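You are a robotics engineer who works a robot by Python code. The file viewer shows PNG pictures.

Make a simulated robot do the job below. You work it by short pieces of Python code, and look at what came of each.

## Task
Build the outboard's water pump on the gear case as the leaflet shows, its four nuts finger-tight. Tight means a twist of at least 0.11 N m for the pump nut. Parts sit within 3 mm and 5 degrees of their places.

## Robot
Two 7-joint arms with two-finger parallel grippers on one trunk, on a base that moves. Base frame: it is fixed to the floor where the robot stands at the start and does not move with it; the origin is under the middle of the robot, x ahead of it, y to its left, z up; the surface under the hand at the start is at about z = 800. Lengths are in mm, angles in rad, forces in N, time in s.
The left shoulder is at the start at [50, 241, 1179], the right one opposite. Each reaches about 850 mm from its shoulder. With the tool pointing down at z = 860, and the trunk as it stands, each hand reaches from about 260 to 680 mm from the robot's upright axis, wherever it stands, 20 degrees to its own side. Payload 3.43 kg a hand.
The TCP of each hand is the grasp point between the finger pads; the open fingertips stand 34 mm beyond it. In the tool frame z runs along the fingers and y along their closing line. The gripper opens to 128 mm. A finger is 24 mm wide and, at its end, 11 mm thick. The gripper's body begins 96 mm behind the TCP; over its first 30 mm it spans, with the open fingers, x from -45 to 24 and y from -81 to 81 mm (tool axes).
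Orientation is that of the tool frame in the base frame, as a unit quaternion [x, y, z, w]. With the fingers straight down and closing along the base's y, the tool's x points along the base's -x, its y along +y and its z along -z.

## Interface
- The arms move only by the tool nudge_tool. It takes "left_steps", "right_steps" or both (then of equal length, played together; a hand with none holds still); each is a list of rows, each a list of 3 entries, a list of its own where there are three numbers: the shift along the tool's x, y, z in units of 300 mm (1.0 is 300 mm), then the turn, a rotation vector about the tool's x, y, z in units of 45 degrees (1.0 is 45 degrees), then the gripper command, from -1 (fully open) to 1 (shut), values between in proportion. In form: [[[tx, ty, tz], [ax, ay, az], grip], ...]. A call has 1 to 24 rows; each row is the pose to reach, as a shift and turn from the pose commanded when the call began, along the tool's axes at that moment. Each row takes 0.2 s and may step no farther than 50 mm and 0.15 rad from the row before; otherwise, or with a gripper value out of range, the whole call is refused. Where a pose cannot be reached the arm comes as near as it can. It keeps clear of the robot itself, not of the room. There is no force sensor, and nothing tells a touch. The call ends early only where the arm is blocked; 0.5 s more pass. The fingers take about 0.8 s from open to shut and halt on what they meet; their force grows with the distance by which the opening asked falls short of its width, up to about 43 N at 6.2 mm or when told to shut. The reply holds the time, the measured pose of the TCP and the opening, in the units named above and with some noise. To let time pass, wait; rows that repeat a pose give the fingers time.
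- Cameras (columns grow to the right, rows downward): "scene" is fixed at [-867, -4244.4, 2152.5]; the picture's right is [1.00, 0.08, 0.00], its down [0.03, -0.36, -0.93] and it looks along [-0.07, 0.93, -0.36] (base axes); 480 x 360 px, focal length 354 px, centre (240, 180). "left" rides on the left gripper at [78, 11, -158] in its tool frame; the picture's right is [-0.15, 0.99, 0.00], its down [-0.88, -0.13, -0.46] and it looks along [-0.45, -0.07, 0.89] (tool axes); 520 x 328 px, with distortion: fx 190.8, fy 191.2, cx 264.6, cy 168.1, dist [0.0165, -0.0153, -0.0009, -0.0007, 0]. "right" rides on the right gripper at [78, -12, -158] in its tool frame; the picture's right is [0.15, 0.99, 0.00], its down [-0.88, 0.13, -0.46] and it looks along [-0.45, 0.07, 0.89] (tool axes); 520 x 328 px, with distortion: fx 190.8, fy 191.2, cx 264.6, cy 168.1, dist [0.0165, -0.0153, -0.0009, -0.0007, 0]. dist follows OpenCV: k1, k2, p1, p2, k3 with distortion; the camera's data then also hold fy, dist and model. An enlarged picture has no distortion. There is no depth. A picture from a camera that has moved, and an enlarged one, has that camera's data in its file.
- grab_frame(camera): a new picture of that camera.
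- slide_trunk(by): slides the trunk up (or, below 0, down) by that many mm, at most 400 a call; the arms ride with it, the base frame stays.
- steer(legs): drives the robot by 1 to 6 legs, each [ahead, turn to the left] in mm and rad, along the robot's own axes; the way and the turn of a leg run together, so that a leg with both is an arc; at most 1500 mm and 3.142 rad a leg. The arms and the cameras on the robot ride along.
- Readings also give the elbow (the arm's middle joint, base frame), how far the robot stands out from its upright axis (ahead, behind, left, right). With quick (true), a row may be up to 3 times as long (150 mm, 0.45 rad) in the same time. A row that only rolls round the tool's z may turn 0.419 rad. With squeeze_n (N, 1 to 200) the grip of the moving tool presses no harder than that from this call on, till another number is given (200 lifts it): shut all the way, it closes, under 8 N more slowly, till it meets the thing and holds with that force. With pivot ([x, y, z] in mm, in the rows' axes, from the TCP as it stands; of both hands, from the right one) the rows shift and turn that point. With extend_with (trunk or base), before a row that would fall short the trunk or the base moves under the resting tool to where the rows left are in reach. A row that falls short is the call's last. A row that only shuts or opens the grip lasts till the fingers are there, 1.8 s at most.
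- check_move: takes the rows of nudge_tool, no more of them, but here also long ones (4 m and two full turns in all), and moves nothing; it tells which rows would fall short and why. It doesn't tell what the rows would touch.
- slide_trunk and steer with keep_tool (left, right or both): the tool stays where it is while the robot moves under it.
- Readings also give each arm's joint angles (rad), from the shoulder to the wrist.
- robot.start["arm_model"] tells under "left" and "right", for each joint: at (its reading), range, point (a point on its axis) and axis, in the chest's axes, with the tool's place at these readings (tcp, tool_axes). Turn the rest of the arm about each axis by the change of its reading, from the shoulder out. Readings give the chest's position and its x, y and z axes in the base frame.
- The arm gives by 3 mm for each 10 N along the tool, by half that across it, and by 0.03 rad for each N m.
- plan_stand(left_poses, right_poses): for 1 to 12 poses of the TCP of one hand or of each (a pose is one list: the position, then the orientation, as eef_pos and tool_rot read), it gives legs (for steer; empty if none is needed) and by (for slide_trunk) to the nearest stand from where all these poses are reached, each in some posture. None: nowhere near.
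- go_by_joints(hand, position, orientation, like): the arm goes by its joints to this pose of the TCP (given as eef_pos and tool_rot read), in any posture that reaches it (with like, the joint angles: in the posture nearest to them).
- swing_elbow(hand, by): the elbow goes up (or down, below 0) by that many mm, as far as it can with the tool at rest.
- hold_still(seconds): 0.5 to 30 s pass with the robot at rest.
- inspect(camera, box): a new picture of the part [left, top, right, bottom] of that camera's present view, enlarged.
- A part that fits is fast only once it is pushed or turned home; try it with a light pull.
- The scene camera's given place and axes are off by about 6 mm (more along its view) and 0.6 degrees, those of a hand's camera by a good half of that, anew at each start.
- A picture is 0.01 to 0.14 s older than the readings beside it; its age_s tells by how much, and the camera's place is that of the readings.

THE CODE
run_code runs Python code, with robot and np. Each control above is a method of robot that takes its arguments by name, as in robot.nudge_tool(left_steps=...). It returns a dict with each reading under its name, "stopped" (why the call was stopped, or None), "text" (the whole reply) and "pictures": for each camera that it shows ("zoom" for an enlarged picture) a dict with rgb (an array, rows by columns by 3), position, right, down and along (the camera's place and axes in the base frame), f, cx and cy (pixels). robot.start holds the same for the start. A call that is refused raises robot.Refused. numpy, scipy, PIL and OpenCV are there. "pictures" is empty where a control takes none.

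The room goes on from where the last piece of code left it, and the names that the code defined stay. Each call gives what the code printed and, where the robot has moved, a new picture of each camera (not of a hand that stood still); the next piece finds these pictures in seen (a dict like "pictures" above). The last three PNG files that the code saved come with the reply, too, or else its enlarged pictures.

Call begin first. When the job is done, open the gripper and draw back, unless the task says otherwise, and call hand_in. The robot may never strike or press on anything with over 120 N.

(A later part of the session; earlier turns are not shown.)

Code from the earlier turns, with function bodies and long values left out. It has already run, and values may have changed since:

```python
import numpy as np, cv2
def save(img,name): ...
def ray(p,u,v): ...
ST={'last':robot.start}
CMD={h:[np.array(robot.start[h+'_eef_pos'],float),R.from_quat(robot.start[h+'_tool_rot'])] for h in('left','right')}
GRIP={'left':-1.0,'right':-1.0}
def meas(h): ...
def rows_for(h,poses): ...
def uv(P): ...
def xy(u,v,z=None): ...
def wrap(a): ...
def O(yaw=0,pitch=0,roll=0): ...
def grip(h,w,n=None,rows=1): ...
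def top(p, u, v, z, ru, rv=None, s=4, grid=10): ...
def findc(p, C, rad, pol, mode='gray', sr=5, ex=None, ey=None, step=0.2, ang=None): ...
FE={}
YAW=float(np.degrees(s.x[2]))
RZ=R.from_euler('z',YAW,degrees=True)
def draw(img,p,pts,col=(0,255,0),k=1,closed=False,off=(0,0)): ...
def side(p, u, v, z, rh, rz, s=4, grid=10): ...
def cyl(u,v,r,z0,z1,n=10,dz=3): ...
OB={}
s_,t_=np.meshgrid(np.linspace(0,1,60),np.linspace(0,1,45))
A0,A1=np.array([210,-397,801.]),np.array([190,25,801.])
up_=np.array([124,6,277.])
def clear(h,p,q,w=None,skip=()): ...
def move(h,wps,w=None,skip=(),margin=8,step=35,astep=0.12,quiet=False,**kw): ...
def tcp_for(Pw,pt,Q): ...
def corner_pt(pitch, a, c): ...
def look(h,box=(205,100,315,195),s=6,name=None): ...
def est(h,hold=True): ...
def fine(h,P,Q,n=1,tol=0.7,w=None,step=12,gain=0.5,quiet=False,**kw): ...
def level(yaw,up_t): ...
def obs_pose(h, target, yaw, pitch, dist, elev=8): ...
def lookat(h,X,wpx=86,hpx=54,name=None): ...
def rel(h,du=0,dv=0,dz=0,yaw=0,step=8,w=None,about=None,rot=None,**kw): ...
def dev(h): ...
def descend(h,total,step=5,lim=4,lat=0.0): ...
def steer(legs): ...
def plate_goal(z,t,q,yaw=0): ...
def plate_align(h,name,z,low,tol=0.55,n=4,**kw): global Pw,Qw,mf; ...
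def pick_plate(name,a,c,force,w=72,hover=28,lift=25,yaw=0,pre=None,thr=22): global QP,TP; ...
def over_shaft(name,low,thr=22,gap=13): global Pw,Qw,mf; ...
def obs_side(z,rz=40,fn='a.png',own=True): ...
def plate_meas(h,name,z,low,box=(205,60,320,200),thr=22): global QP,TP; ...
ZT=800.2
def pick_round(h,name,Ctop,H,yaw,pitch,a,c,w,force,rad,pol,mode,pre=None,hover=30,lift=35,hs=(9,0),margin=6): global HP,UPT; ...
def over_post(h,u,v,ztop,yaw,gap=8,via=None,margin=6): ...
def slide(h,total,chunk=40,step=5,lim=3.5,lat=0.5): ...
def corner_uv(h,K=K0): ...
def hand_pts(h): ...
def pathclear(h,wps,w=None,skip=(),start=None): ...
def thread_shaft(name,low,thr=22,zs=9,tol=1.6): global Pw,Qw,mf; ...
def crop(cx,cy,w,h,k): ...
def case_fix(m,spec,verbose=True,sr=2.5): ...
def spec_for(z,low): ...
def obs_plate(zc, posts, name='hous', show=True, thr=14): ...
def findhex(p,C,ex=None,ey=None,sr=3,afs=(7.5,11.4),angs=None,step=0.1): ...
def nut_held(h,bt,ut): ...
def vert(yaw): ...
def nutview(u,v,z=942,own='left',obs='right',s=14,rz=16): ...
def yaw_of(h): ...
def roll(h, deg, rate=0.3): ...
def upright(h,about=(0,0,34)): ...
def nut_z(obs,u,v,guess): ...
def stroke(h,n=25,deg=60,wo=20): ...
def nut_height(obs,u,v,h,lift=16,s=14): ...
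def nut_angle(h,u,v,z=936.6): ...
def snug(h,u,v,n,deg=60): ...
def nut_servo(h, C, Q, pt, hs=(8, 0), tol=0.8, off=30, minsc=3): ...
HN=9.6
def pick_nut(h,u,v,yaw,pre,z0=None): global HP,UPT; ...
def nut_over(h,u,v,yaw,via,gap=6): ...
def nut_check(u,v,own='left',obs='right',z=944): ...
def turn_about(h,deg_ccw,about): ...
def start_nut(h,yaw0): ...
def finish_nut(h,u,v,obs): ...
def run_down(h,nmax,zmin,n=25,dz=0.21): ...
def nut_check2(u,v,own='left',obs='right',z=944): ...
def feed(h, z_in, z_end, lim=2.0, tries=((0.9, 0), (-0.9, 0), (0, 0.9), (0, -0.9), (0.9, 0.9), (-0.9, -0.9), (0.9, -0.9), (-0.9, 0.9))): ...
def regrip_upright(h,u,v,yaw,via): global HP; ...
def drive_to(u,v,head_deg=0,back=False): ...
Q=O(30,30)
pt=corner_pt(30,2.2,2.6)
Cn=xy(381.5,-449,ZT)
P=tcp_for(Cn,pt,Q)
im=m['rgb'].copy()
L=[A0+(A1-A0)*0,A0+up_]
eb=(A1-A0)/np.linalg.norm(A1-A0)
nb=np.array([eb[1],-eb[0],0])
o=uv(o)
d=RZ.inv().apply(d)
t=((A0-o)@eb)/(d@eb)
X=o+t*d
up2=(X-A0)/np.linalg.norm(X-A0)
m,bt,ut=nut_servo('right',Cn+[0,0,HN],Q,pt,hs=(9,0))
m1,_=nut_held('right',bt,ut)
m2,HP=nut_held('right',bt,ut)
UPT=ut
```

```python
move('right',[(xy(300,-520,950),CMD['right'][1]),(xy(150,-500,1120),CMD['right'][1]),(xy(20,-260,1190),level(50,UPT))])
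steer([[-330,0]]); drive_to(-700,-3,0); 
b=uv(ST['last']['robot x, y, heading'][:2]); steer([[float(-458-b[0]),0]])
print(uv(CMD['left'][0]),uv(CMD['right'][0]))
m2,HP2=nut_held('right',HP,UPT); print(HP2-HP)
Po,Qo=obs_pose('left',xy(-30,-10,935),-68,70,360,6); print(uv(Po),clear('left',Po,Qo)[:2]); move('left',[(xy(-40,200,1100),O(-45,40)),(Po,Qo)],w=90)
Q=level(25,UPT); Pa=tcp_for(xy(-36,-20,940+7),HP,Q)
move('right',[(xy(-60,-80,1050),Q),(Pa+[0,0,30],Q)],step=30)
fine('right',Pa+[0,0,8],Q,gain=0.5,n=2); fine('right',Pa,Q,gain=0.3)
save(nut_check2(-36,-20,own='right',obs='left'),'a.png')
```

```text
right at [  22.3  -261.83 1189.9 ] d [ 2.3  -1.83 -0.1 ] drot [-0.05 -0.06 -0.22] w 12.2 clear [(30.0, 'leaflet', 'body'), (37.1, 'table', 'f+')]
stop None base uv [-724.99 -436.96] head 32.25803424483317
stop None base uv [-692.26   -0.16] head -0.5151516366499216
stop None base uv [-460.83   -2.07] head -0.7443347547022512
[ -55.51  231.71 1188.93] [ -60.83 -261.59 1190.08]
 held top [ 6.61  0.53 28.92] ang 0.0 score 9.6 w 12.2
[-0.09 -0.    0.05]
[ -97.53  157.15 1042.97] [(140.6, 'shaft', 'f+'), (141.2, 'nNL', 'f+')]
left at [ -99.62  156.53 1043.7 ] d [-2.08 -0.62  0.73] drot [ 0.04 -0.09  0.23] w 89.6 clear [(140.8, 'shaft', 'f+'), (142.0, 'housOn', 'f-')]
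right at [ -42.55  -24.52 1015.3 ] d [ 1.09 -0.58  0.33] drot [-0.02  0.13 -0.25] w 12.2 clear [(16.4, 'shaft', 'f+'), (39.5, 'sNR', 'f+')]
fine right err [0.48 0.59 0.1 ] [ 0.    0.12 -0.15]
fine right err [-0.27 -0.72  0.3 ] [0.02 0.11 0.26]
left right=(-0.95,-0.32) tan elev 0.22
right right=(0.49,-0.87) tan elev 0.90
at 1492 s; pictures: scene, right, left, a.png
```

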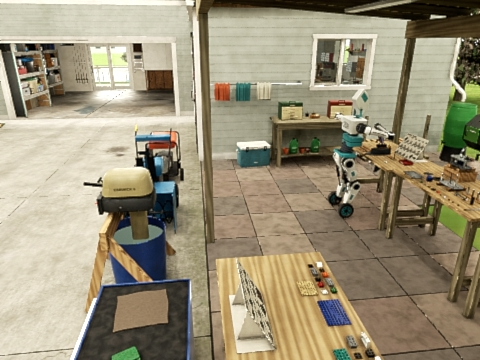

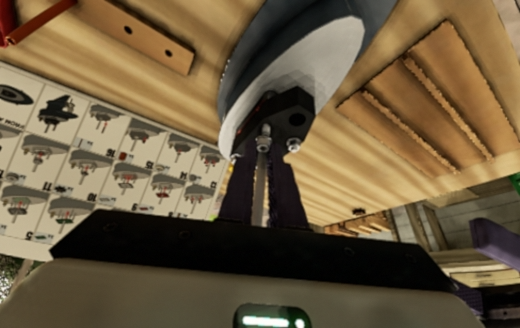

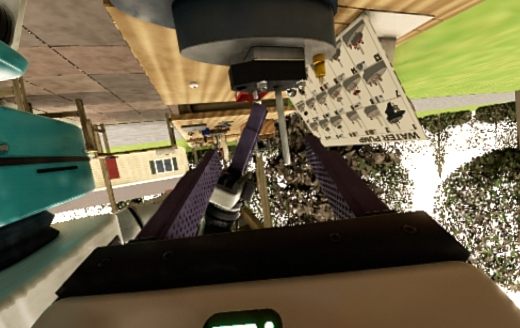

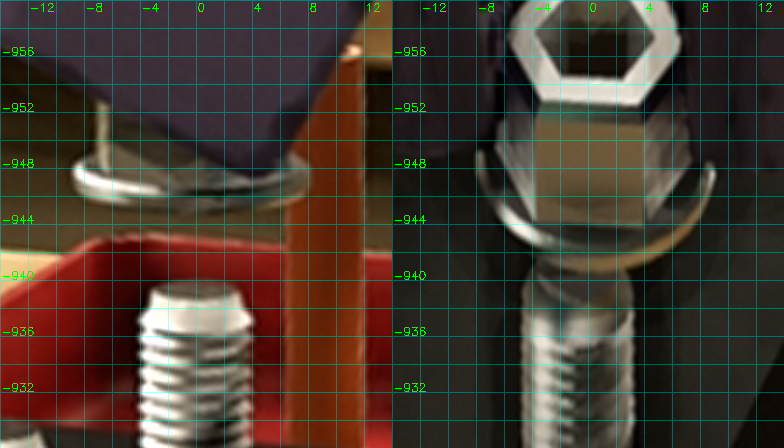

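```python
z0=est('right')[0][2]
rel('right',-0.5,0.85,-4,step=2)
ok=feed('right',z0-7.4-4,z0-7.4-12)
save(nut_check2(-36,-20,own='right',obs='left',z=938),'a.png')
```

```text
right at [-44.84 -22.73 982.8 ] d [-0.62  0.58  1.74] drot [0.08 0.08 0.19] w 12.2
  z 981.0 lag 1.9;  z 978.3 lag 1.3;  z 976.6 lag 1.6;  z 974.1 lag 1.0;  z 972.3 lag 1.3;  z 969.3 lag 0.2;  z 969.3 lag 2.3; in
left right=(-0.95,-0.32) tan elev 0.24
right right=(0.49,-0.87) tan elev 0.83
at 1501 s; pictures: scene, right, a.png
```

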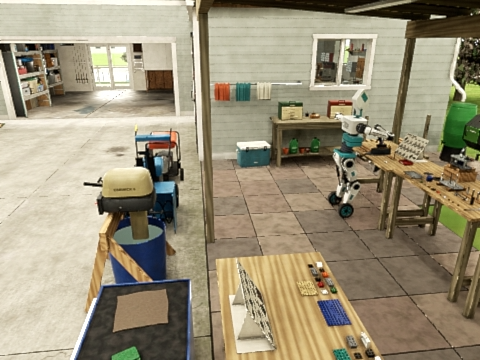

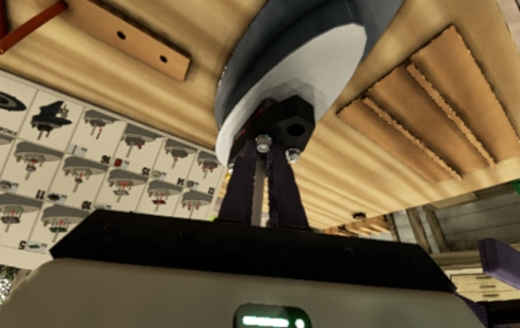

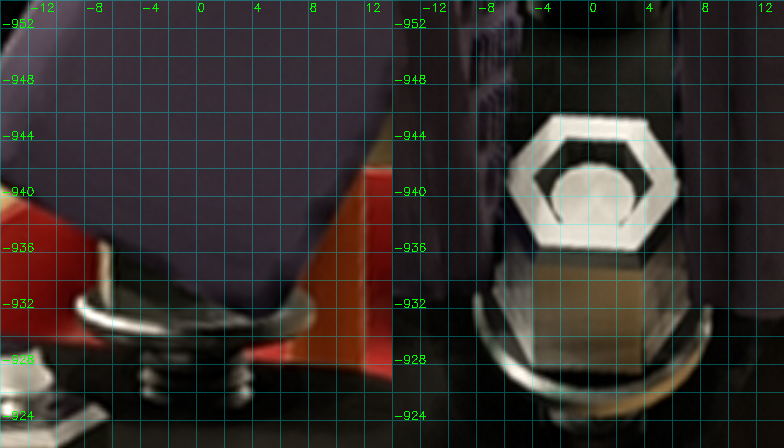

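```python
rel('right',0,0,2); grip('right',22); rel('right',-8,-4,28,step=8)
Po,Qo=obs_pose('right',xy(0,0,935),84,66,365,6); move('right',[(xy(-70,-80,1040),CMD['right'][1]),(xy(-50,-160,1070),O(60,50)),(Po,Qo)],w=100)
h='left'; u,v=-36,-20; Q=O(-181,0); P=xy(u,v,931.8+3.2+34)
move(h,[(xy(-70,120,1080),O(-80,20)),(xy(-75,30,1060),O(-130,0)),(xy(-50,-25,1040),O(-175,0)),(P+[0,0,22],Q)],w=22,step=25)
fine(h,P+[0,0,12],Q,gain=0.5,n=2)
m=lookat(h,xy(u,v,941)); X,a,sc=findhex(m,xy(u,v,941.4),sr=3); e=RZ.inv().apply(X-m['T'][0]); print('nut',uv(X),a,round(sc,1),'offset',e[:2],ST['last']['left_joint angles'])
assert sc>3.5
psi=-181+(a+181)%60; print('psi',psi)
rel(h,e[0]*0.7,e[1]*0.7,0); roll(h,-(psi+181)); rel(h,0,0,-12,step=4)
print('w',grip(h,0,25,rows=2)); dev(h); HP=np.array([0,0,37.2])
descend(h,6,2,lim=2.2); roll(h,psi+181,0.15); e,_=dev(h); print(ST['last']['left_gripper_width'])
rel(h,0,0,e[2]+3,step=2); e2,_=dev(h); rel(h,0,0,e2[2],step=2)
save(np.hstack([top(m,u,v,941.4,16,14,s=14,grid=2),nut_check2(u,v,z=938)]),'a.png')
```

```text
right at [-45.04 -24.72 969.3 ] d [-0.82 -1.42  0.24] drot [-0.09  0.28  0.28] w 12.1
right at [-54.22 -27.25 998.1 ] d [-2.01  0.05  1.04] drot [-0.02 -0.3   0.27] w 22.3
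right at [ -19.46 -175.41 1057.9 ] d [-1.14 -1.07  1.81] drot [ 0.14 -0.34  0.24] w 100.3 clear [(42.2, 'sNL', 'f+'), (42.7, 'nNL', 'f+')]
left at [-39.77 -20.38 991.5 ] d [-3.77 -0.38  0.5 ] drot [ 0.    0.   -0.02] w 22.4 clear [(17.1, 'shaft', 'f-root'), (18.5, 'sNR', 'f-')]
fine left err [-0.68 -0.74  0.02] [ 0.09  0.   -0.01]
nut [-37.2 -19.6 941.4] 26.0 10.4 offset [0.84 0.79] [1.677, 0.19, -1.621, 1.604, 1.674, -1.539, -1.735]
psi -154.0
left at [-34.87 -19.34 981.7 ] d [0.88 0.48 0.69] drot [-0.04 -0.   -0.01] w 22.4
left at [-34.16 -20.4  968.3 ] d [ 1.59 -0.58 -0.71] drot [ 0.05  0.13 -0.11] w 22.4
w 12.3
left pos [-34.9  -19.28 969.33] dev [0.85 0.54 0.32] rot [ 0.07  0.37 -0.24]
 down 2.0 z 968.8 dev [1.1 1.5 1.8] [ 0.3  0.3 -0.3]
 down 4.0 z 969.8 dev [1.2 0.9 4.8] [ 0.   0.1 -0.2]
 lagging: stop
left pos [-34.46 -19.79 969.49] dev [1.29 0.02 4.48] rot [-0.17 -0.12  0.22]
12.3
left at [-33.59 -19.6  969.4 ] d [ 2.16  0.22 -3.09] drot [-0.27  0.02  0.1 ] w 12.3
left pos [-34.16 -19.19 969.55] dev [ 1.59  0.63 -2.94] rot [-0.28  0.03  0.06]
left at [-33.49 -19.62 969.4 ] d [ 2.26  0.2  -0.15] drot [-0.27  0.02  0.1 ] w 12.3
right right=(1.00,0.03) tan elev 0.34
left right=(0.15,0.99) tan elev 2.31
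at 1527 s; pictures: scene, right, left, a.png
```

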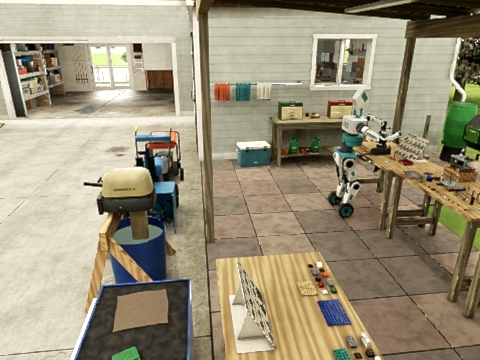

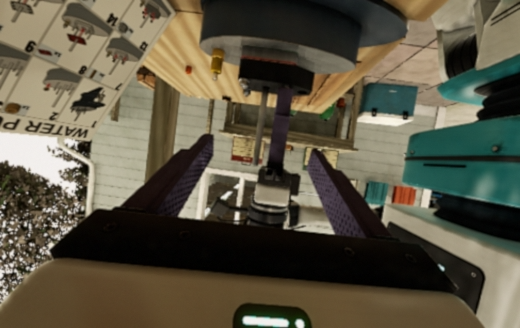

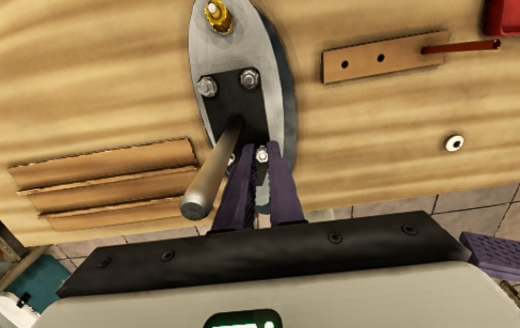

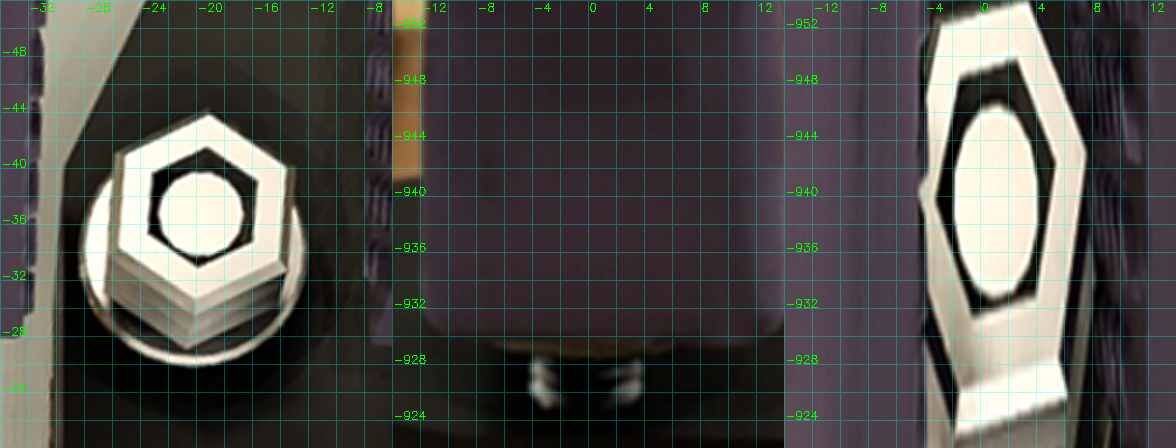

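```python
HP=np.array([-2.0,0,37.2])
a=finish_nut('left',-36,-20,'right'); save(a,'a.png')
```

```text
left pos [-34.2  -19.18 969.52] dev [ 1.55  0.64 -0.03] rot [-0.28  0.01  0.06]
left pos [-35.2  -19.04 968.41] dev [ 1.64  0.46 -0.34] rot [0.03 0.   0.01]
12.5 12.5 12.2 12.6 12.3 12.6 12.3 12.5 12.5 12.3 12.5 12.5 12.6 12.3 12.3 12.1 12.4 12.5 12.3 12.1 12.3 12.3 12.4 12.4 13.6 13.7 cams at stroke 26
left pos [-34.48 -19.61 965.03] dev [ 2.35 -0.11 -0.36] rot [ 0.11 -0.22  0.22]
n 36 w [13.2, 13.7, 13.7, 12.6, 12.4] angle (np.float64(15.0), 9.2, array([-36.2, -19. , 936.6])) -> (np.float64(2.0), 10.0, array([-34.9, -20.3, 936.6]))
n 36 w [12.4, 12.5, 13.8, 13.9, 13.1] angle (np.float64(2.0), 10.0, array([-34.9, -20.3, 936.6])) -> (np.float64(-11.0), 9.4, array([-35.1, -20.4, 936.6]))
n 36 w [12.8, 12.2, 12.2, 12.3, 12.7] angle (np.float64(-11.0), 9.5, array([-35. , -20.3, 936.6])) -> (np.float64(10.0), 10.1, array([-35.7, -21.3, 936.6]))
at 1683 s; pictures: scene, left, a.png
```

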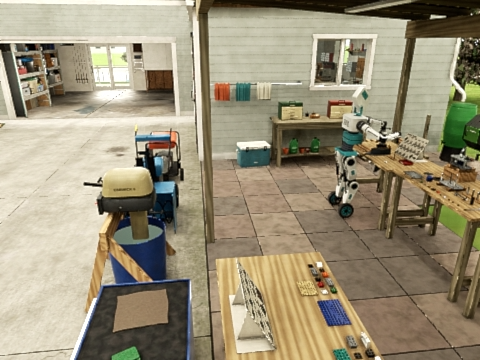

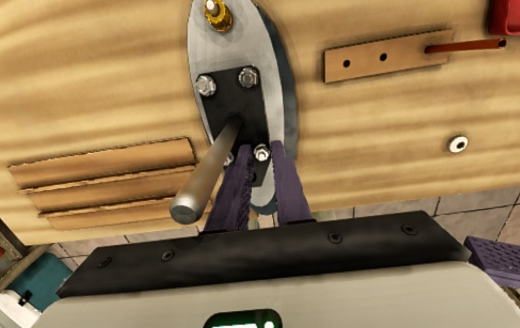

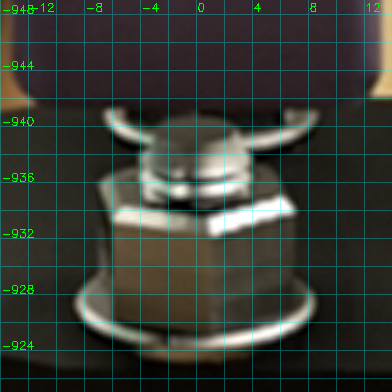

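```python
m=snug('left',-36,-20,25); m=snug('left',-36,-20,25); m=snug('left',-36,-20,36); m=snug('left',-36,-20,36)
save(top(m,-36,-20,936.6,12,s=12,grid=0),'a.png')
```

```text
n 25 w [13.1, 13.9, 13.7, 12.3, 13.4] angle (np.float64(10.0), 9.9, array([-35.7, -20.2, 936.6])) -> (np.float64(10.0), 9.9, array([-35.4, -20. , 936.6]))
n 25 w [12.9, 14.0, 13.8, 12.6, 13.1] angle (np.float64(10.0), 9.8, array([-35.4, -20. , 936.6])) -> (np.float64(9.0), 9.5, array([-37.6, -19.4, 936.6]))
n 36 w [12.7, 13.7, 13.6, 12.4, 12.6] angle (np.float64(9.0), 9.4, array([-37.7, -19.4, 936.6])) -> (np.float64(8.0), 9.5, array([-37.6, -19.3, 936.6]))
n 36 w [12.8, 13.6, 13.6, 12.7, 12.8] angle (np.float64(8.0), 9.2, array([-37.7, -19.3, 936.6])) -> (np.float64(7.0), 9.9, array([-35.3, -20.6, 936.6]))
at 1714 s; pictures: scene, a.png
```

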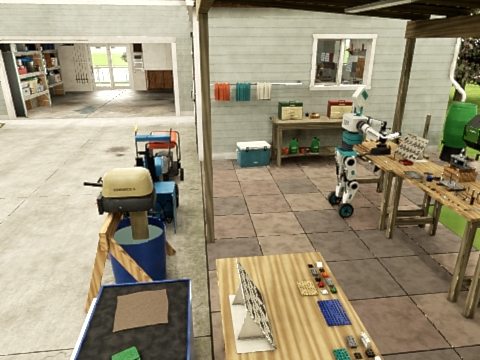

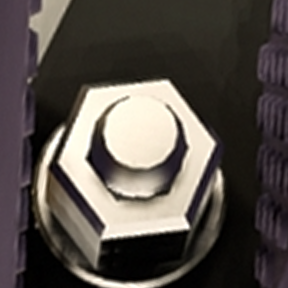

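```python
def torque_scan(h,closed,n=36,stepd=4,deg=60):
    grip(h,20); roll(h,-deg)
    if closed: grip(h,0,n,rows=2)
    out=[]
    for i in range(int(deg/stepd)):
        roll(h,stepd,0.15); p,q=est(h); out.append((np.degrees((q*CMD[h][1].inv()).as_rotvec()[2]),ST['last'][h+'_gripper_width']))
    grip(h,20); return np.array(out)
f0=torque_scan('left',False); f1=torque_scan('left',True)
print('open  ',f0[:,0]); print('shut  ',f1[:,0]); print('width ',f1[:,1]); print('N m   ',np.radians(f1[:,0]-f0[:,0].mean())/0.03); print(nut_angle('left',-36,-20)[:2])
save(np.zeros((4,4,3)),'a.png')
```

```text
open   [ 0.03  0.23  0.25  0.2   0.21  0.21  0.24  0.27  0.26 -0.09 -0.19 -0.08  0.06  0.08  0.02]
shut   [ 0.46  0.39  0.32  0.41  0.1   0.16  0.24 -0.05  0.1  -0.22  0.1  -0.04 -0.04  0.33  0.14]
width  [12.9 13.3 13.3 13.5 13.6 13.9 13.7 13.7 13.4 13.3 12.8 12.5 12.  12.  12.5]
N m    [ 0.2   0.16  0.12  0.17 -0.01  0.03  0.08 -0.09 -0.01 -0.19 -0.01 -0.09 -0.09  0.13  0.02]
(np.float64(4.0), 10.0)
at 1752 s; pictures: scene
```

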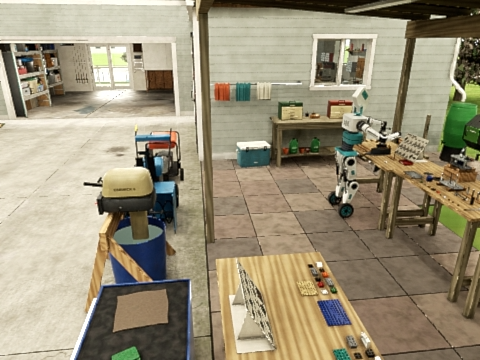

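```python
def full_snug(h,u,v,nmax=9):
    a=nut_angle(h,u,v); tot=0; still=0; log=[]
    for i in range(nmax):
        grip(h,20); roll(h,-60); w=[grip(h,0,200,rows=2)]
        for k in range(2): roll(h,30,0.2); w.append(ST['last'][h+'_gripper_width'])
        grip(h,20); b=nut_angle(h,u,v); d=(a[0]-b[0]+5)%60-5; a=b; tot+=d; log.append((float(d),w,b[1]))
        still=still+1 if abs(d)<3.5 else 0
        if still>=3: break
    print('turned',tot,'final angle',a[0]); 
    for l in log: print('  ',l)
    return a[3]
m=full_snug('left',-36,-20); save(top(m,-36,-20,936.6,12,s=10,grid=0),'a.png')
```

```text
turned 4.0 final angle 0.0
   (2.0, [12.6, 13.5, 12.4], 9.7)
   (1.0, [12.2, 13.9, 12.1], 10.2)
   (1.0, [11.9, 13.4, 11.9], 9.7)
at 1770 s; pictures: scene, a.png
```

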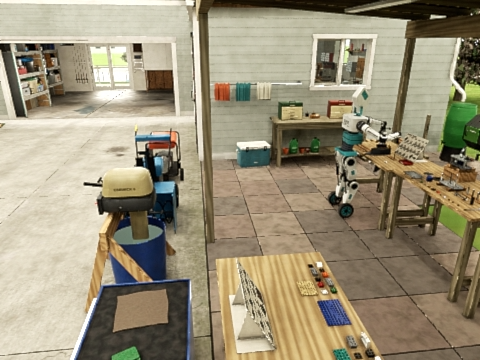

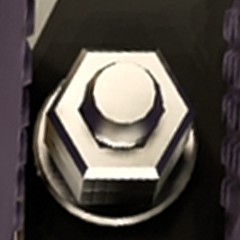

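```python
def best_snug(h,u,v,c,nmax=8):
    # c: middle of the yaw range that is clear of the shaft
    def to(psi): roll(h,((yaw_of(h)-psi)+180)%360-180,0.2)
    grip(h,20); to(c-30); a=nut_angle(h,u,v); tot=0; still=0
    for i in range(nmax):
        ps=c+35-((c+35-(a[0]+7))%60)
        if ps-(c-35)<28: ps=c+35
        to(ps); w=[grip(h,0,200,rows=2)]; end=max(c-35,ps-60)
        for k in range(2): roll(h,(ps-end)/2,0.2); w.append(ST['last'][h+'_gripper_width'])
        grip(h,20); to(c-30); b=nut_angle(h,u,v); d=(a[0]-b[0]+5)%60-5; a=b; tot+=d; print('   from %.0f to %.0f turned %.0f'%(ps,end,d),w,b[1])
        still=still+1 if abs(d)<3.5 else 0
        if still>=3: break
    print((u,v),'turned',tot,'final angle',a[0]); return a[3]
def visit(h,u,v,c,via):
    Q=O(c-30,0); P=xy(u,v,965.2)
    move(h,via+[(P+[0,0,25],Q)],w=20,step=25); fine(h,P+[0,0,14],Q,gain=0.5,n=2,quiet=True)
    m=lookat(h,xy(u,v,937)); X,a,sc=findhex(m,xy(u,v,936.6),sr=3,afs=(11.4,)); e=RZ.inv().apply(X-m['T'][0]); print('offset',e[:2],round(sc,1))
    if sc<3.5: e[:]=0
    rel(h,e[0]*0.7,e[1]*0.7,-14,step=4)
m=best_snug('left',-36,-20,-151)
rel('left',0,0,45,step=10); OB['nNR']=cyl(-36,-20,8.3,927,937)
visit('left',-36,20,-209,[(xy(-50,0,1015),O(-210,0))]); m=best_snug('left',-36,20,-209)
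save(top(m,-36,20,936.6,12,s=10,grid=0),'a.png')
```

```text
from -116 to -176 turned 0 [12.3, 13.6, 12.3] 10.0
   from -116 to -176 turned 0 [12.3, 13.5, 12.2] 10.1
   from -116 to -176 turned 0 [12.5, 13.7, 12.4] 10.1
(-36, -20) turned 0.0 final angle 0.0
left at [ -36.32  -21.49 1007.6 ] d [ 0.52 -1.99 -2.79] drot [-0.22  0.03 -0.36] w 20.3
left at [-34.69  18.79 989.5 ] d [ 1.31 -1.21 -0.7 ] drot [-0.09  0.07 -0.1 ] w 20.3 clear [(17.3, 'sNL', 'f-'), (17.3, 'shaft', 'f-root')]
offset [ 0.42 -0.14] 6.0
left at [-34.34  18.51 964.7 ] d [ 1.29 -1.51 -0.18] drot [ 0.07  0.08 -0.04] w 20.3
Traceback (most recent call last):
  File "code144", line 23, in <module>
    visit('left',-36,20,-209,[(xy(-50,0,1015),O(-210,0))]); m=best_snug('left',-36,20,-209)
                                                              ~~~~~~~~~^^^^^^^^^^^^^^^^^^^^
  File "code144", line 11, in best_snug
    grip(h,20); to(c-30); b=nut_angle(h,u,v); d=(a[0]-b[0]+5)%60-5; a=b; tot+=d; print('   from %.0f to %.0f turned %.0f'%(ps,end,d),w,b[1])
                ~~^^^^^^
  File "code144", line 4, in to
    def to(psi): roll(h,((yaw_of(h)-psi)+180)%360-180,0.2)
                 ~~~~^^^^^^^^^^^^^^^^^^^^^^^^^^^^^^^^^^^^^
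  File "code113", line 13, in roll
    return r
           ^
UnboundLocalError: cannot access local variable 'r' where it is not associated with a value
at 1806 s; pictures: scene, left, 3702_zoom.png, 3714_zoom.png, 3720_zoom.png
```

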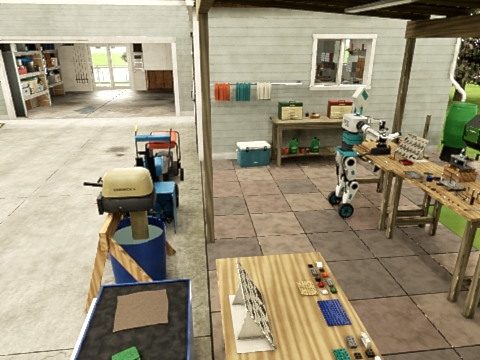

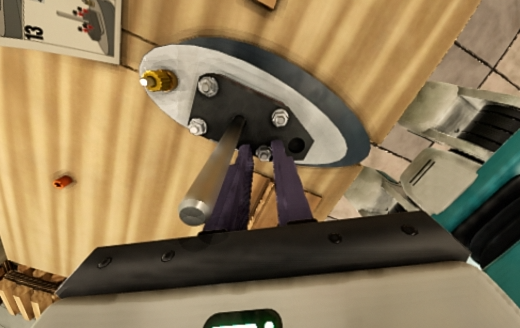

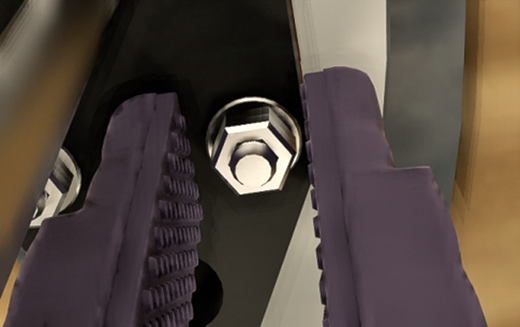

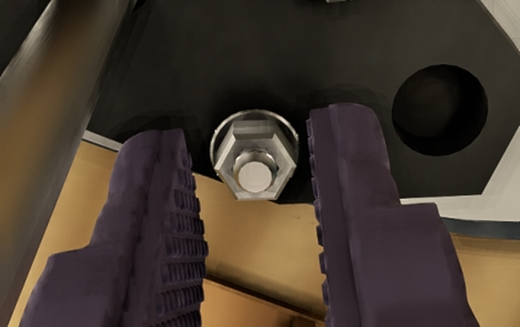

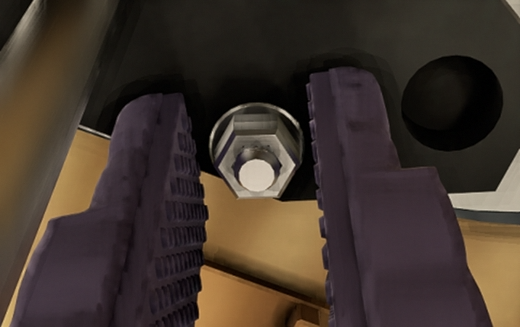

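```python
_roll0=roll
def roll(h,deg,*a,**k):
    if abs(deg)<0.05: return None
    return _roll0(h,deg,*a,**k)
print(yaw_of('left'),uv(meas('left')[0]))
m=best_snug('left',-36,20,-209)
save(m['rgb'],'a.png')
```

```text
121.00000000000006 [-33.04  20.9  965.3 ]
   from -178 to -238 turned 1 [12.4, 13.5, 12.4] 7.5
   from -179 to -239 turned 0 [12.4, 13.7, 12.8] 7.6
   from -179 to -239 turned -1 [12.1, 13.2, 12.4] 7.8
(-36, 20) turned 0.0 final angle -5.0
at 1825 s; pictures: scene, a.png
```

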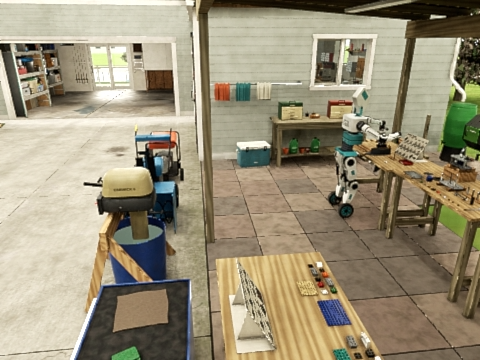

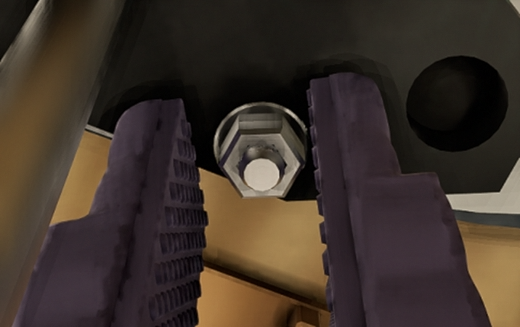

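```python
rel('left',0,0,45)
rel('left',0,0,110,step=25)
print(yaw_of('left'),clear('left',*CMD['left'],20)[:3])
roll('left',-120); roll('left',-118); print(yaw_of('left'),ST['last']['left_joint_pos'] if 'left_joint_pos' in ST['last'] else list(ST['last'].keys()))
```

```text
left at [ -36.27   20.54 1010.7 ] d [-0.64  0.51  0.82] drot [-0.19  0.12  0.26] w 20.4
left at [ -36.96   18.13 1120.5 ] d [-1.34 -1.9   0.62] drot [-0.28  0.19  0.26] w 20.4
121.0 [(27.4, 'shaft', 'f-'), (146.0, 'sNL', 'f+'), (147.0, 'sNR', 'f+')]
-0.9999994920011698 ['stopped', 'text', 'time_s', 'left_eef_pos', 'left_tool_rot', 'left_gripper_width', 'left_joint angles', 'left_elbow', 'right_eef_pos', 'right_tool_rot', 'right_gripper_width', 'right_joint angles', 'right_elbow', "left joints allow a turn about the tool's z of", 'trunk travel left (down, up)', 'robot x, y, heading', 'stands out', 'chest position', 'chest axes', 'pictures']
at 1832 s; pictures: scene, left
```

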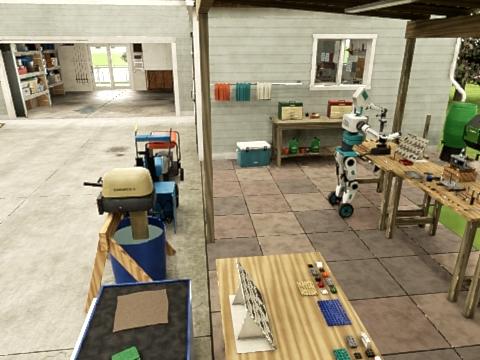

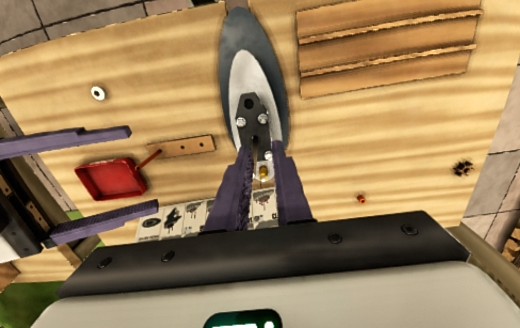

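```python
visit('left',36,20,29,[(xy(36,20,1120),O(-1,0))])
m=best_snug('left',36,20,29)
save(m['rgb'],'a.png')
```

```text
left at [ 36.41  19.68 991.6 ] d [ 0.41 -0.32  1.4 ] drot [-0.23  0.02  0.1 ] w 20.4 clear [(17.1, 'shaft', 'f-root'), (17.3, 'sFL', 'f+')]
offset [-1.11 -0.34] 6.9
left at [ 35.63  20.86 964.9 ] d [ 0.05  0.85 -0.62] drot [-0.01  0.03  0.07] w 20.4
   from 32 to -6 turned 20 [12.2, 12.2, 12.7] 8.0
   from 64 to 4 turned 4 [12.0, 13.6, 12.2] 8.3
   from 64 to 4 turned 1 [12.4, 13.4, 12.4] 8.2
   from 64 to 4 turned 0 [12.0, 13.6, 12.3] 8.2
   from 64 to 4 turned 0 [12.0, 13.5, 12.2] 8.2
(36, 20) turned 25.0 final angle 0.0
at 1869 s; pictures: scene, left, a.png
```

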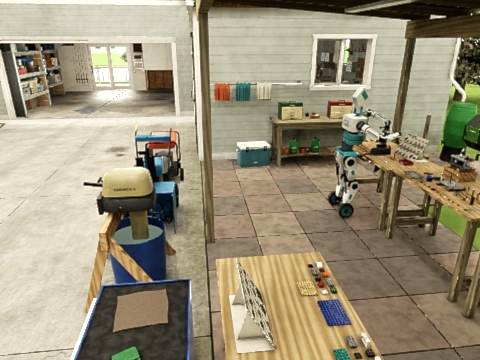

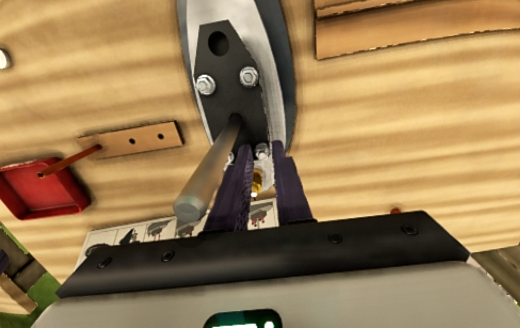

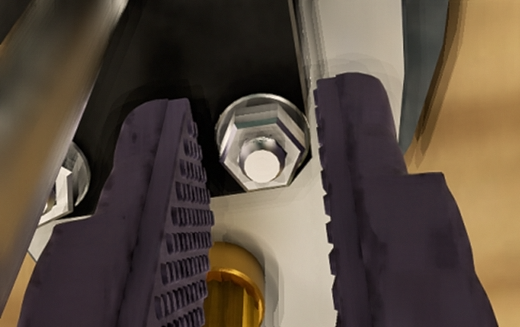

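```python
rel('left',0,0,45)
visit('left',36,-20,-29,[(xy(40,20,1030),O(-1,0)),(xy(40,-20,1030),O(-29,0))])
m=best_snug('left',36,-20,-29)
save(m['rgb'],'a.png')
```

```text
left at [  37.17   19.42 1010.7 ] d [ 1.59 -0.58  0.18] drot [0.22 0.01 0.1 ] w 20.4
left at [ 35.72 -19.97 990.  ] d [-0.28  0.03 -0.2 ] drot [ 0.19 -0.13 -0.21] w 20.4 clear [(17.3, 'sFR', 'f-'), (17.3, 'shaft', 'f-root')]
offset [-0.54  0.59] 6.7
left at [ 34.42 -21.34 964.9 ] d [-1.06 -1.68 -0.4 ] drot [ 0.02 -0.02  0.01] w 20.4
   from -35 to -64 turned 1 [11.8, 12.3, 13.5] 4.9
   from -36 to -64 turned -1 [12.0, 12.8, 13.3] 4.7
   from -35 to -64 turned 0 [11.9, 12.2, 13.7] 4.6
(36, -20) turned 0.0 final angle 18.0
at 1894 s; pictures: scene, left, a.png
```

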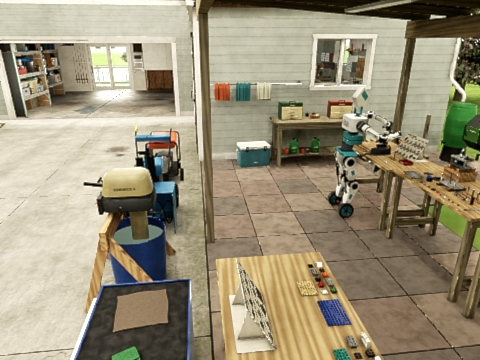

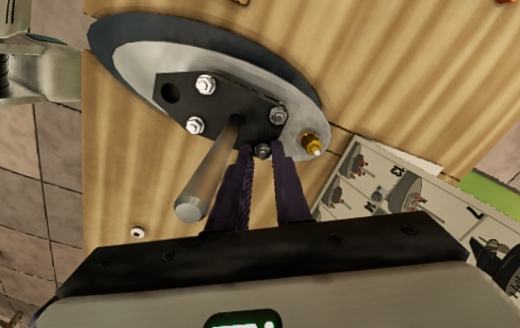

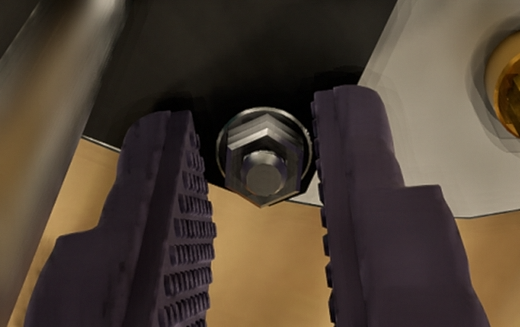

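```python
rel('left',0,0,45); rel('left',0,0,110,step=25)
P,Q=obs_pose('left',xy(0,0,1000),-90,58,350,10); print(uv(P))
move('left',[(xy(-40,200,1120),O(-45,40)),(P,Q)],w=100)
print(OB.keys()); print({k:FE[k] for k in ('sling','grom','tube')})
```

```text
left at [  34.73  -20.79 1008.8 ] d [-0.74 -1.13 -1.5 ] drot [ 0.2  -0.15 -0.1 ] w 19.5
left at [  36.03  -18.91 1119.9 ] d [ 0.56  0.75 -0.4 ] drot [ 0.04 -0.18 -0.1 ] w 19.5
[  -0.    154.84 1116.39]
left at [   0.79  153.52 1114.6 ] d [ 0.79 -1.32 -1.79] drot [-0.07  0.13 -0.02] w 100.0 clear [(24.9, 'shaft', 'f-'), (103.5, 'otherhand', 'f-')]
dict_keys(['shaft', 'rod', 'sNR', 'sNL', 'sFR', 'sFL', 'case', 'leaflet', 'tray', 'tube', 'stand', 'sling', 'rails', 'imp2', 'grom', 'bush', 'coupOn', 'stack', 'housOn', 'nNL', 'nFR', 'nFL', 'nNR'])
{'sling': [array([594.07, -68.13, 811.54]), 6, 1, 'gray'], 'grom': [array([858.32, 606.51, 820.34]), 4.6, 1, 'R'], 'tube': [array([727.8 ,  45.6 , 909.69]), 3.4, 1, 'R']}
at 1901 s; pictures: scene, left
```

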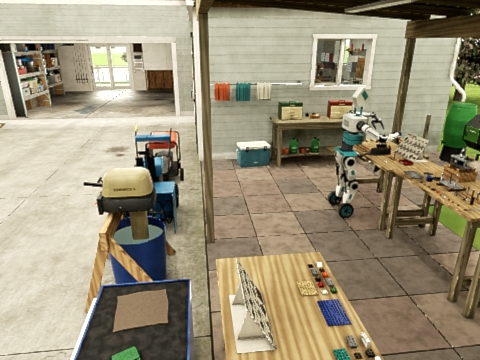

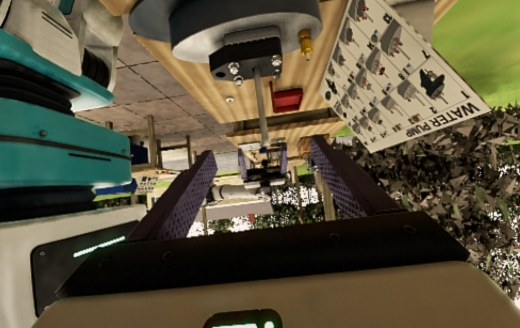

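```python
import os,glob
print(os.getcwd(),sorted(glob.glob('*.png')))
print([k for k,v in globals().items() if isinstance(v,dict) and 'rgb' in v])
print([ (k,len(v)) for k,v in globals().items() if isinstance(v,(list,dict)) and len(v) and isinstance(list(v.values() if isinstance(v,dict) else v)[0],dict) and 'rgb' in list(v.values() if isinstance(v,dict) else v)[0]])
Cs=FE['sling'][0]
for yaw in (0,-20,-40,-60,20,40):
    Q=O(yaw,30); P=tcp_for(Cs-[0,0,11],corner_pt(30,2.5,2),Q)
    t=robot.check_move(right_steps=rows_for('right',[(xy(-60,-260,1050),O(40,45),GRIP['right']),(P+[0,0,120],Q,GRIP['right']),(P,Q,GRIP['right'])]))['text']
    print(yaw,t[:300])
```

```text
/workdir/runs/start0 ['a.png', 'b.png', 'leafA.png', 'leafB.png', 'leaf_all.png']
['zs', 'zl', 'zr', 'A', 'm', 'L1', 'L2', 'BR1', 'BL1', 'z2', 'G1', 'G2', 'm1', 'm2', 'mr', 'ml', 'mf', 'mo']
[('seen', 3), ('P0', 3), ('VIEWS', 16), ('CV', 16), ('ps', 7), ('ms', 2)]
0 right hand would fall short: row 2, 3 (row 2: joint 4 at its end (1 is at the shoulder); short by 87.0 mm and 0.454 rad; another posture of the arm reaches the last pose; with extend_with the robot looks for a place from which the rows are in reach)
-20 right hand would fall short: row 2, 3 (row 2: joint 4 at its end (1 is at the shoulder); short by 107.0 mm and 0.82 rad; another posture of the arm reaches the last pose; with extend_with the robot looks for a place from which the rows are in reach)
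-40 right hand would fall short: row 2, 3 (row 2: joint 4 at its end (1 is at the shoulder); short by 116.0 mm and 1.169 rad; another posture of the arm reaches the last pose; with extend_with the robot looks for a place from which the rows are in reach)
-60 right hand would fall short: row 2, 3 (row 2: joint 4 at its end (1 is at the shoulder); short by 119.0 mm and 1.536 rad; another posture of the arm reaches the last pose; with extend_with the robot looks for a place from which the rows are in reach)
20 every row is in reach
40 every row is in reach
at 1901 s; pictures: scene
```

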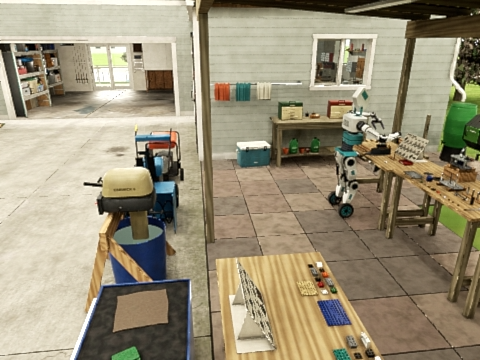

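View /workdir/runs/start0/leaf_all.png

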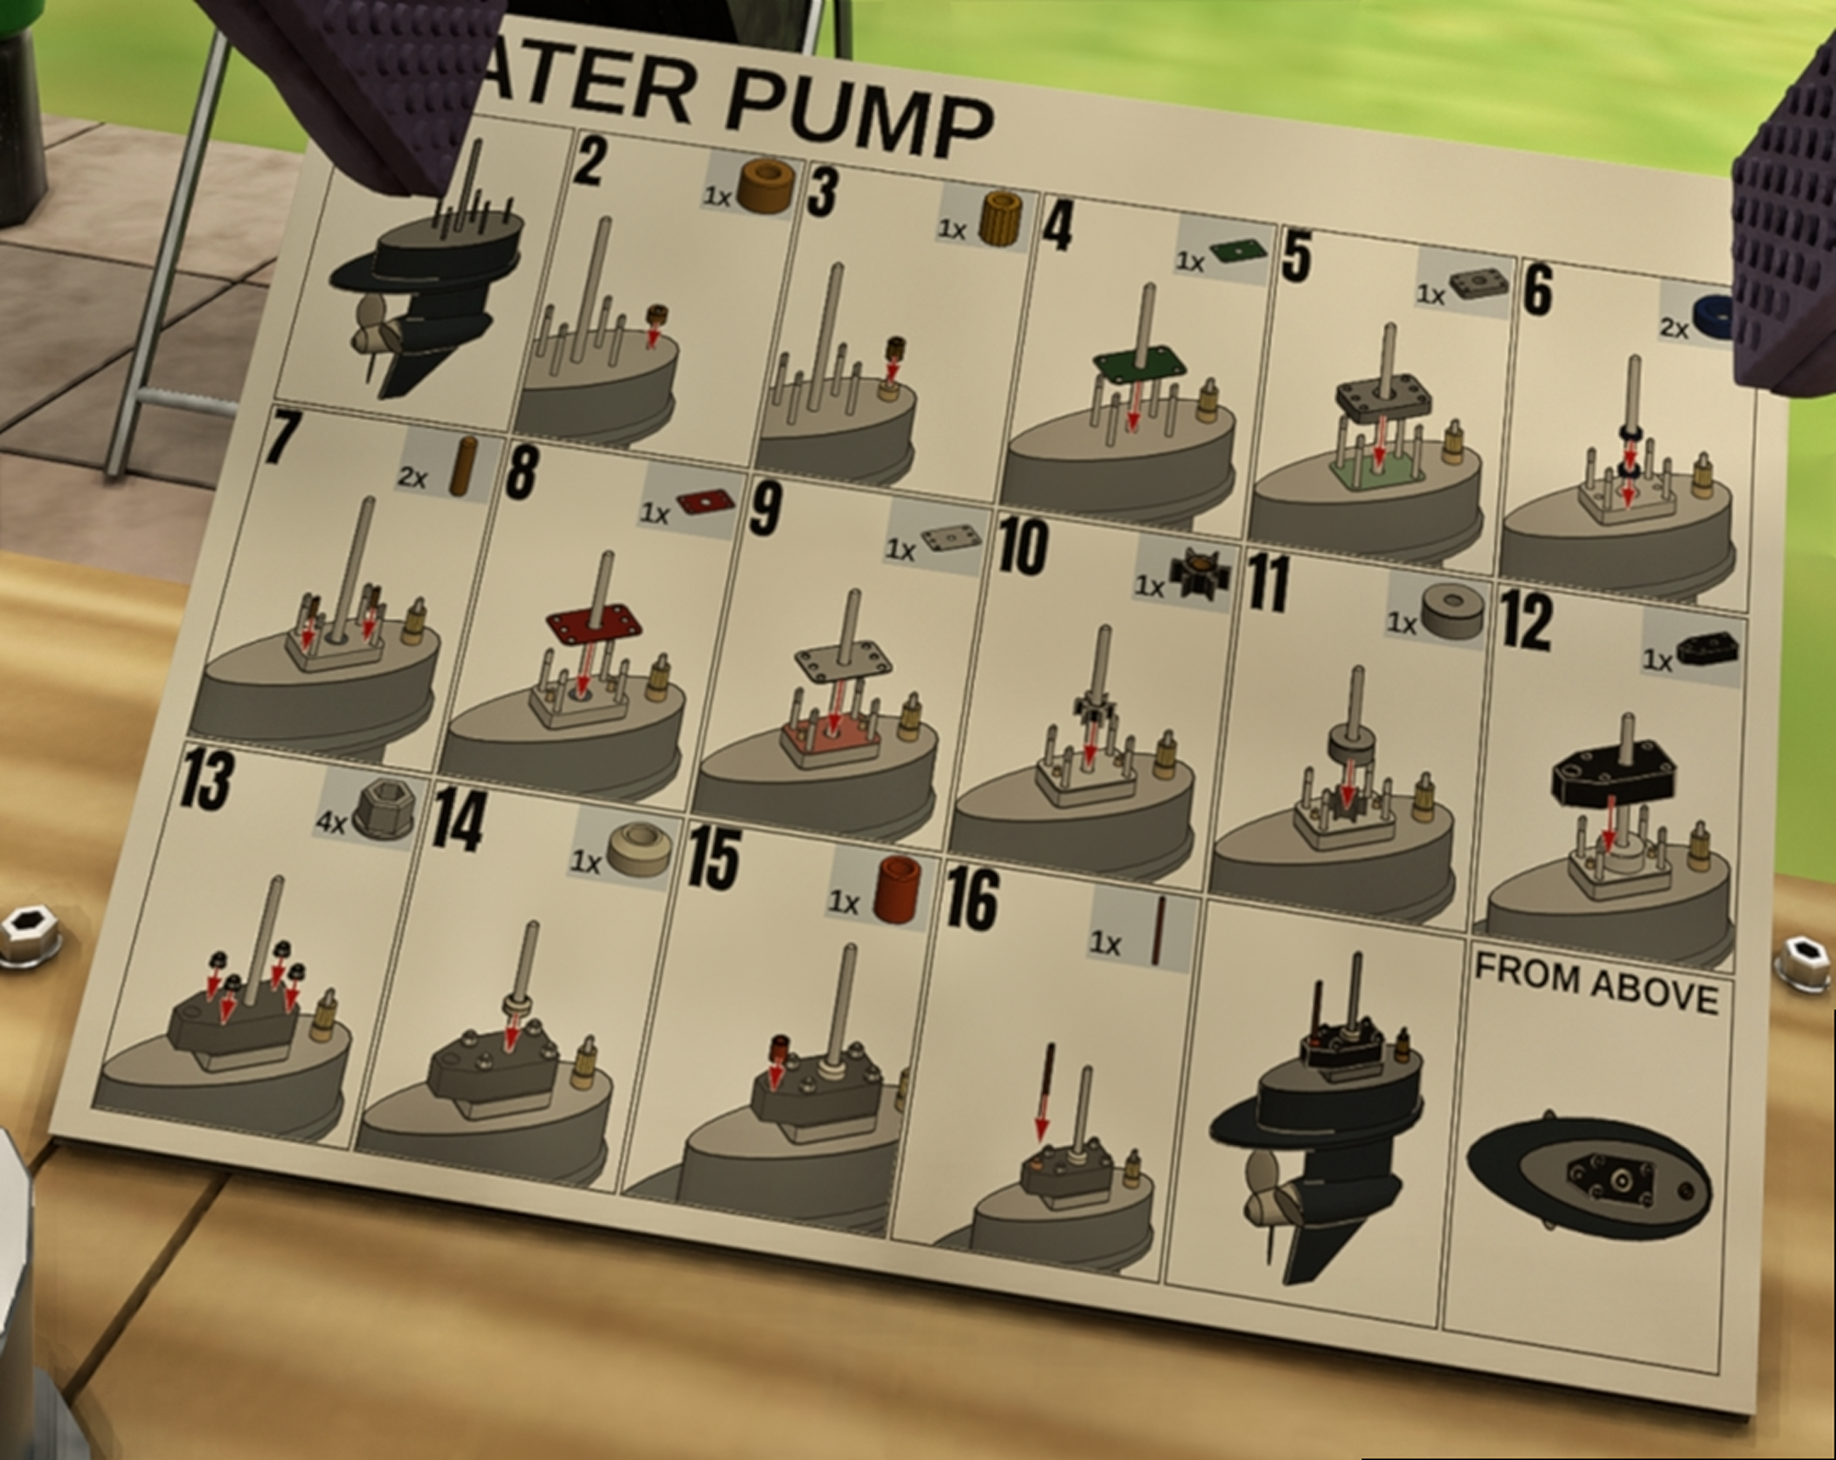

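View /workdir/runs/start0/leafB.png

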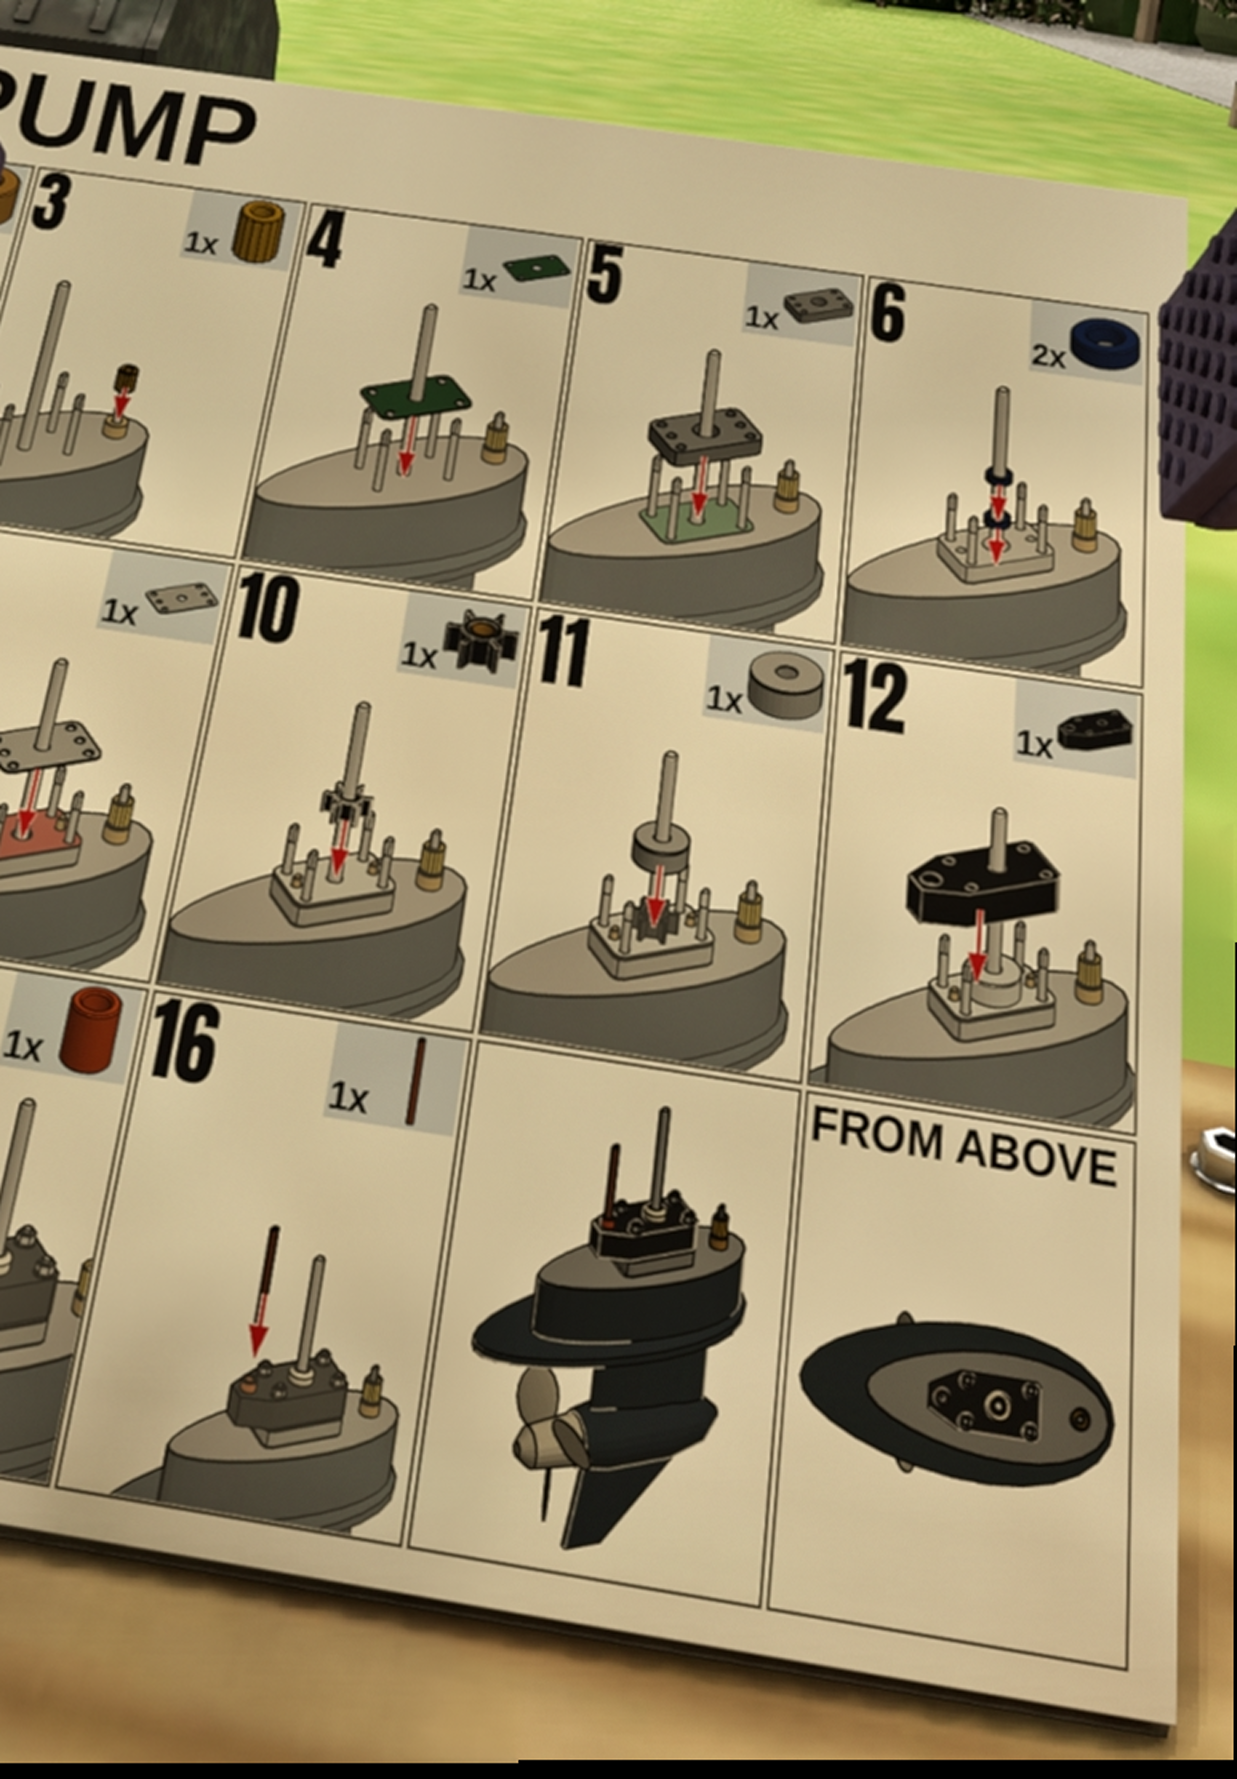

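```python
Q=O(35,30); P=tcp_for(Cs-[0,0,11],corner_pt(30,2,1.5),Q)
move('right',[(xy(-60,-260,1060),O(50,45)),(P+[0,0,140],Q),(P+[0,0,40],Q)],w=46)
m=lookat('right',Cs); f=findc(m,Cs,[5.8,6.0,6.3,6.6,7],1,'gray',6); print(uv(f[0]),f[1:])
save(np.hstack([top(m,*uv(f[0]),22,s=12,grid=5),side(m,*uv(f[0])[:2],808,22,22,12,5)]),'a.png'); save(m['rgb'],'b.png')
```

```text
right at [-129.49 -349.22  877.4 ] d [ 1.6   0.56 -0.08] drot [ 0.03 -0.06  0.4 ] w 46.5 clear [(31.6, 'sling', 'f-'), (41.8, 'table', 'f+')]
[-124.42 -344.36  811.54] (np.float64(6.3), np.float32(11.515154), np.float64(1.0))
at 1906 s; pictures: scene, right, a.png, b.png
```

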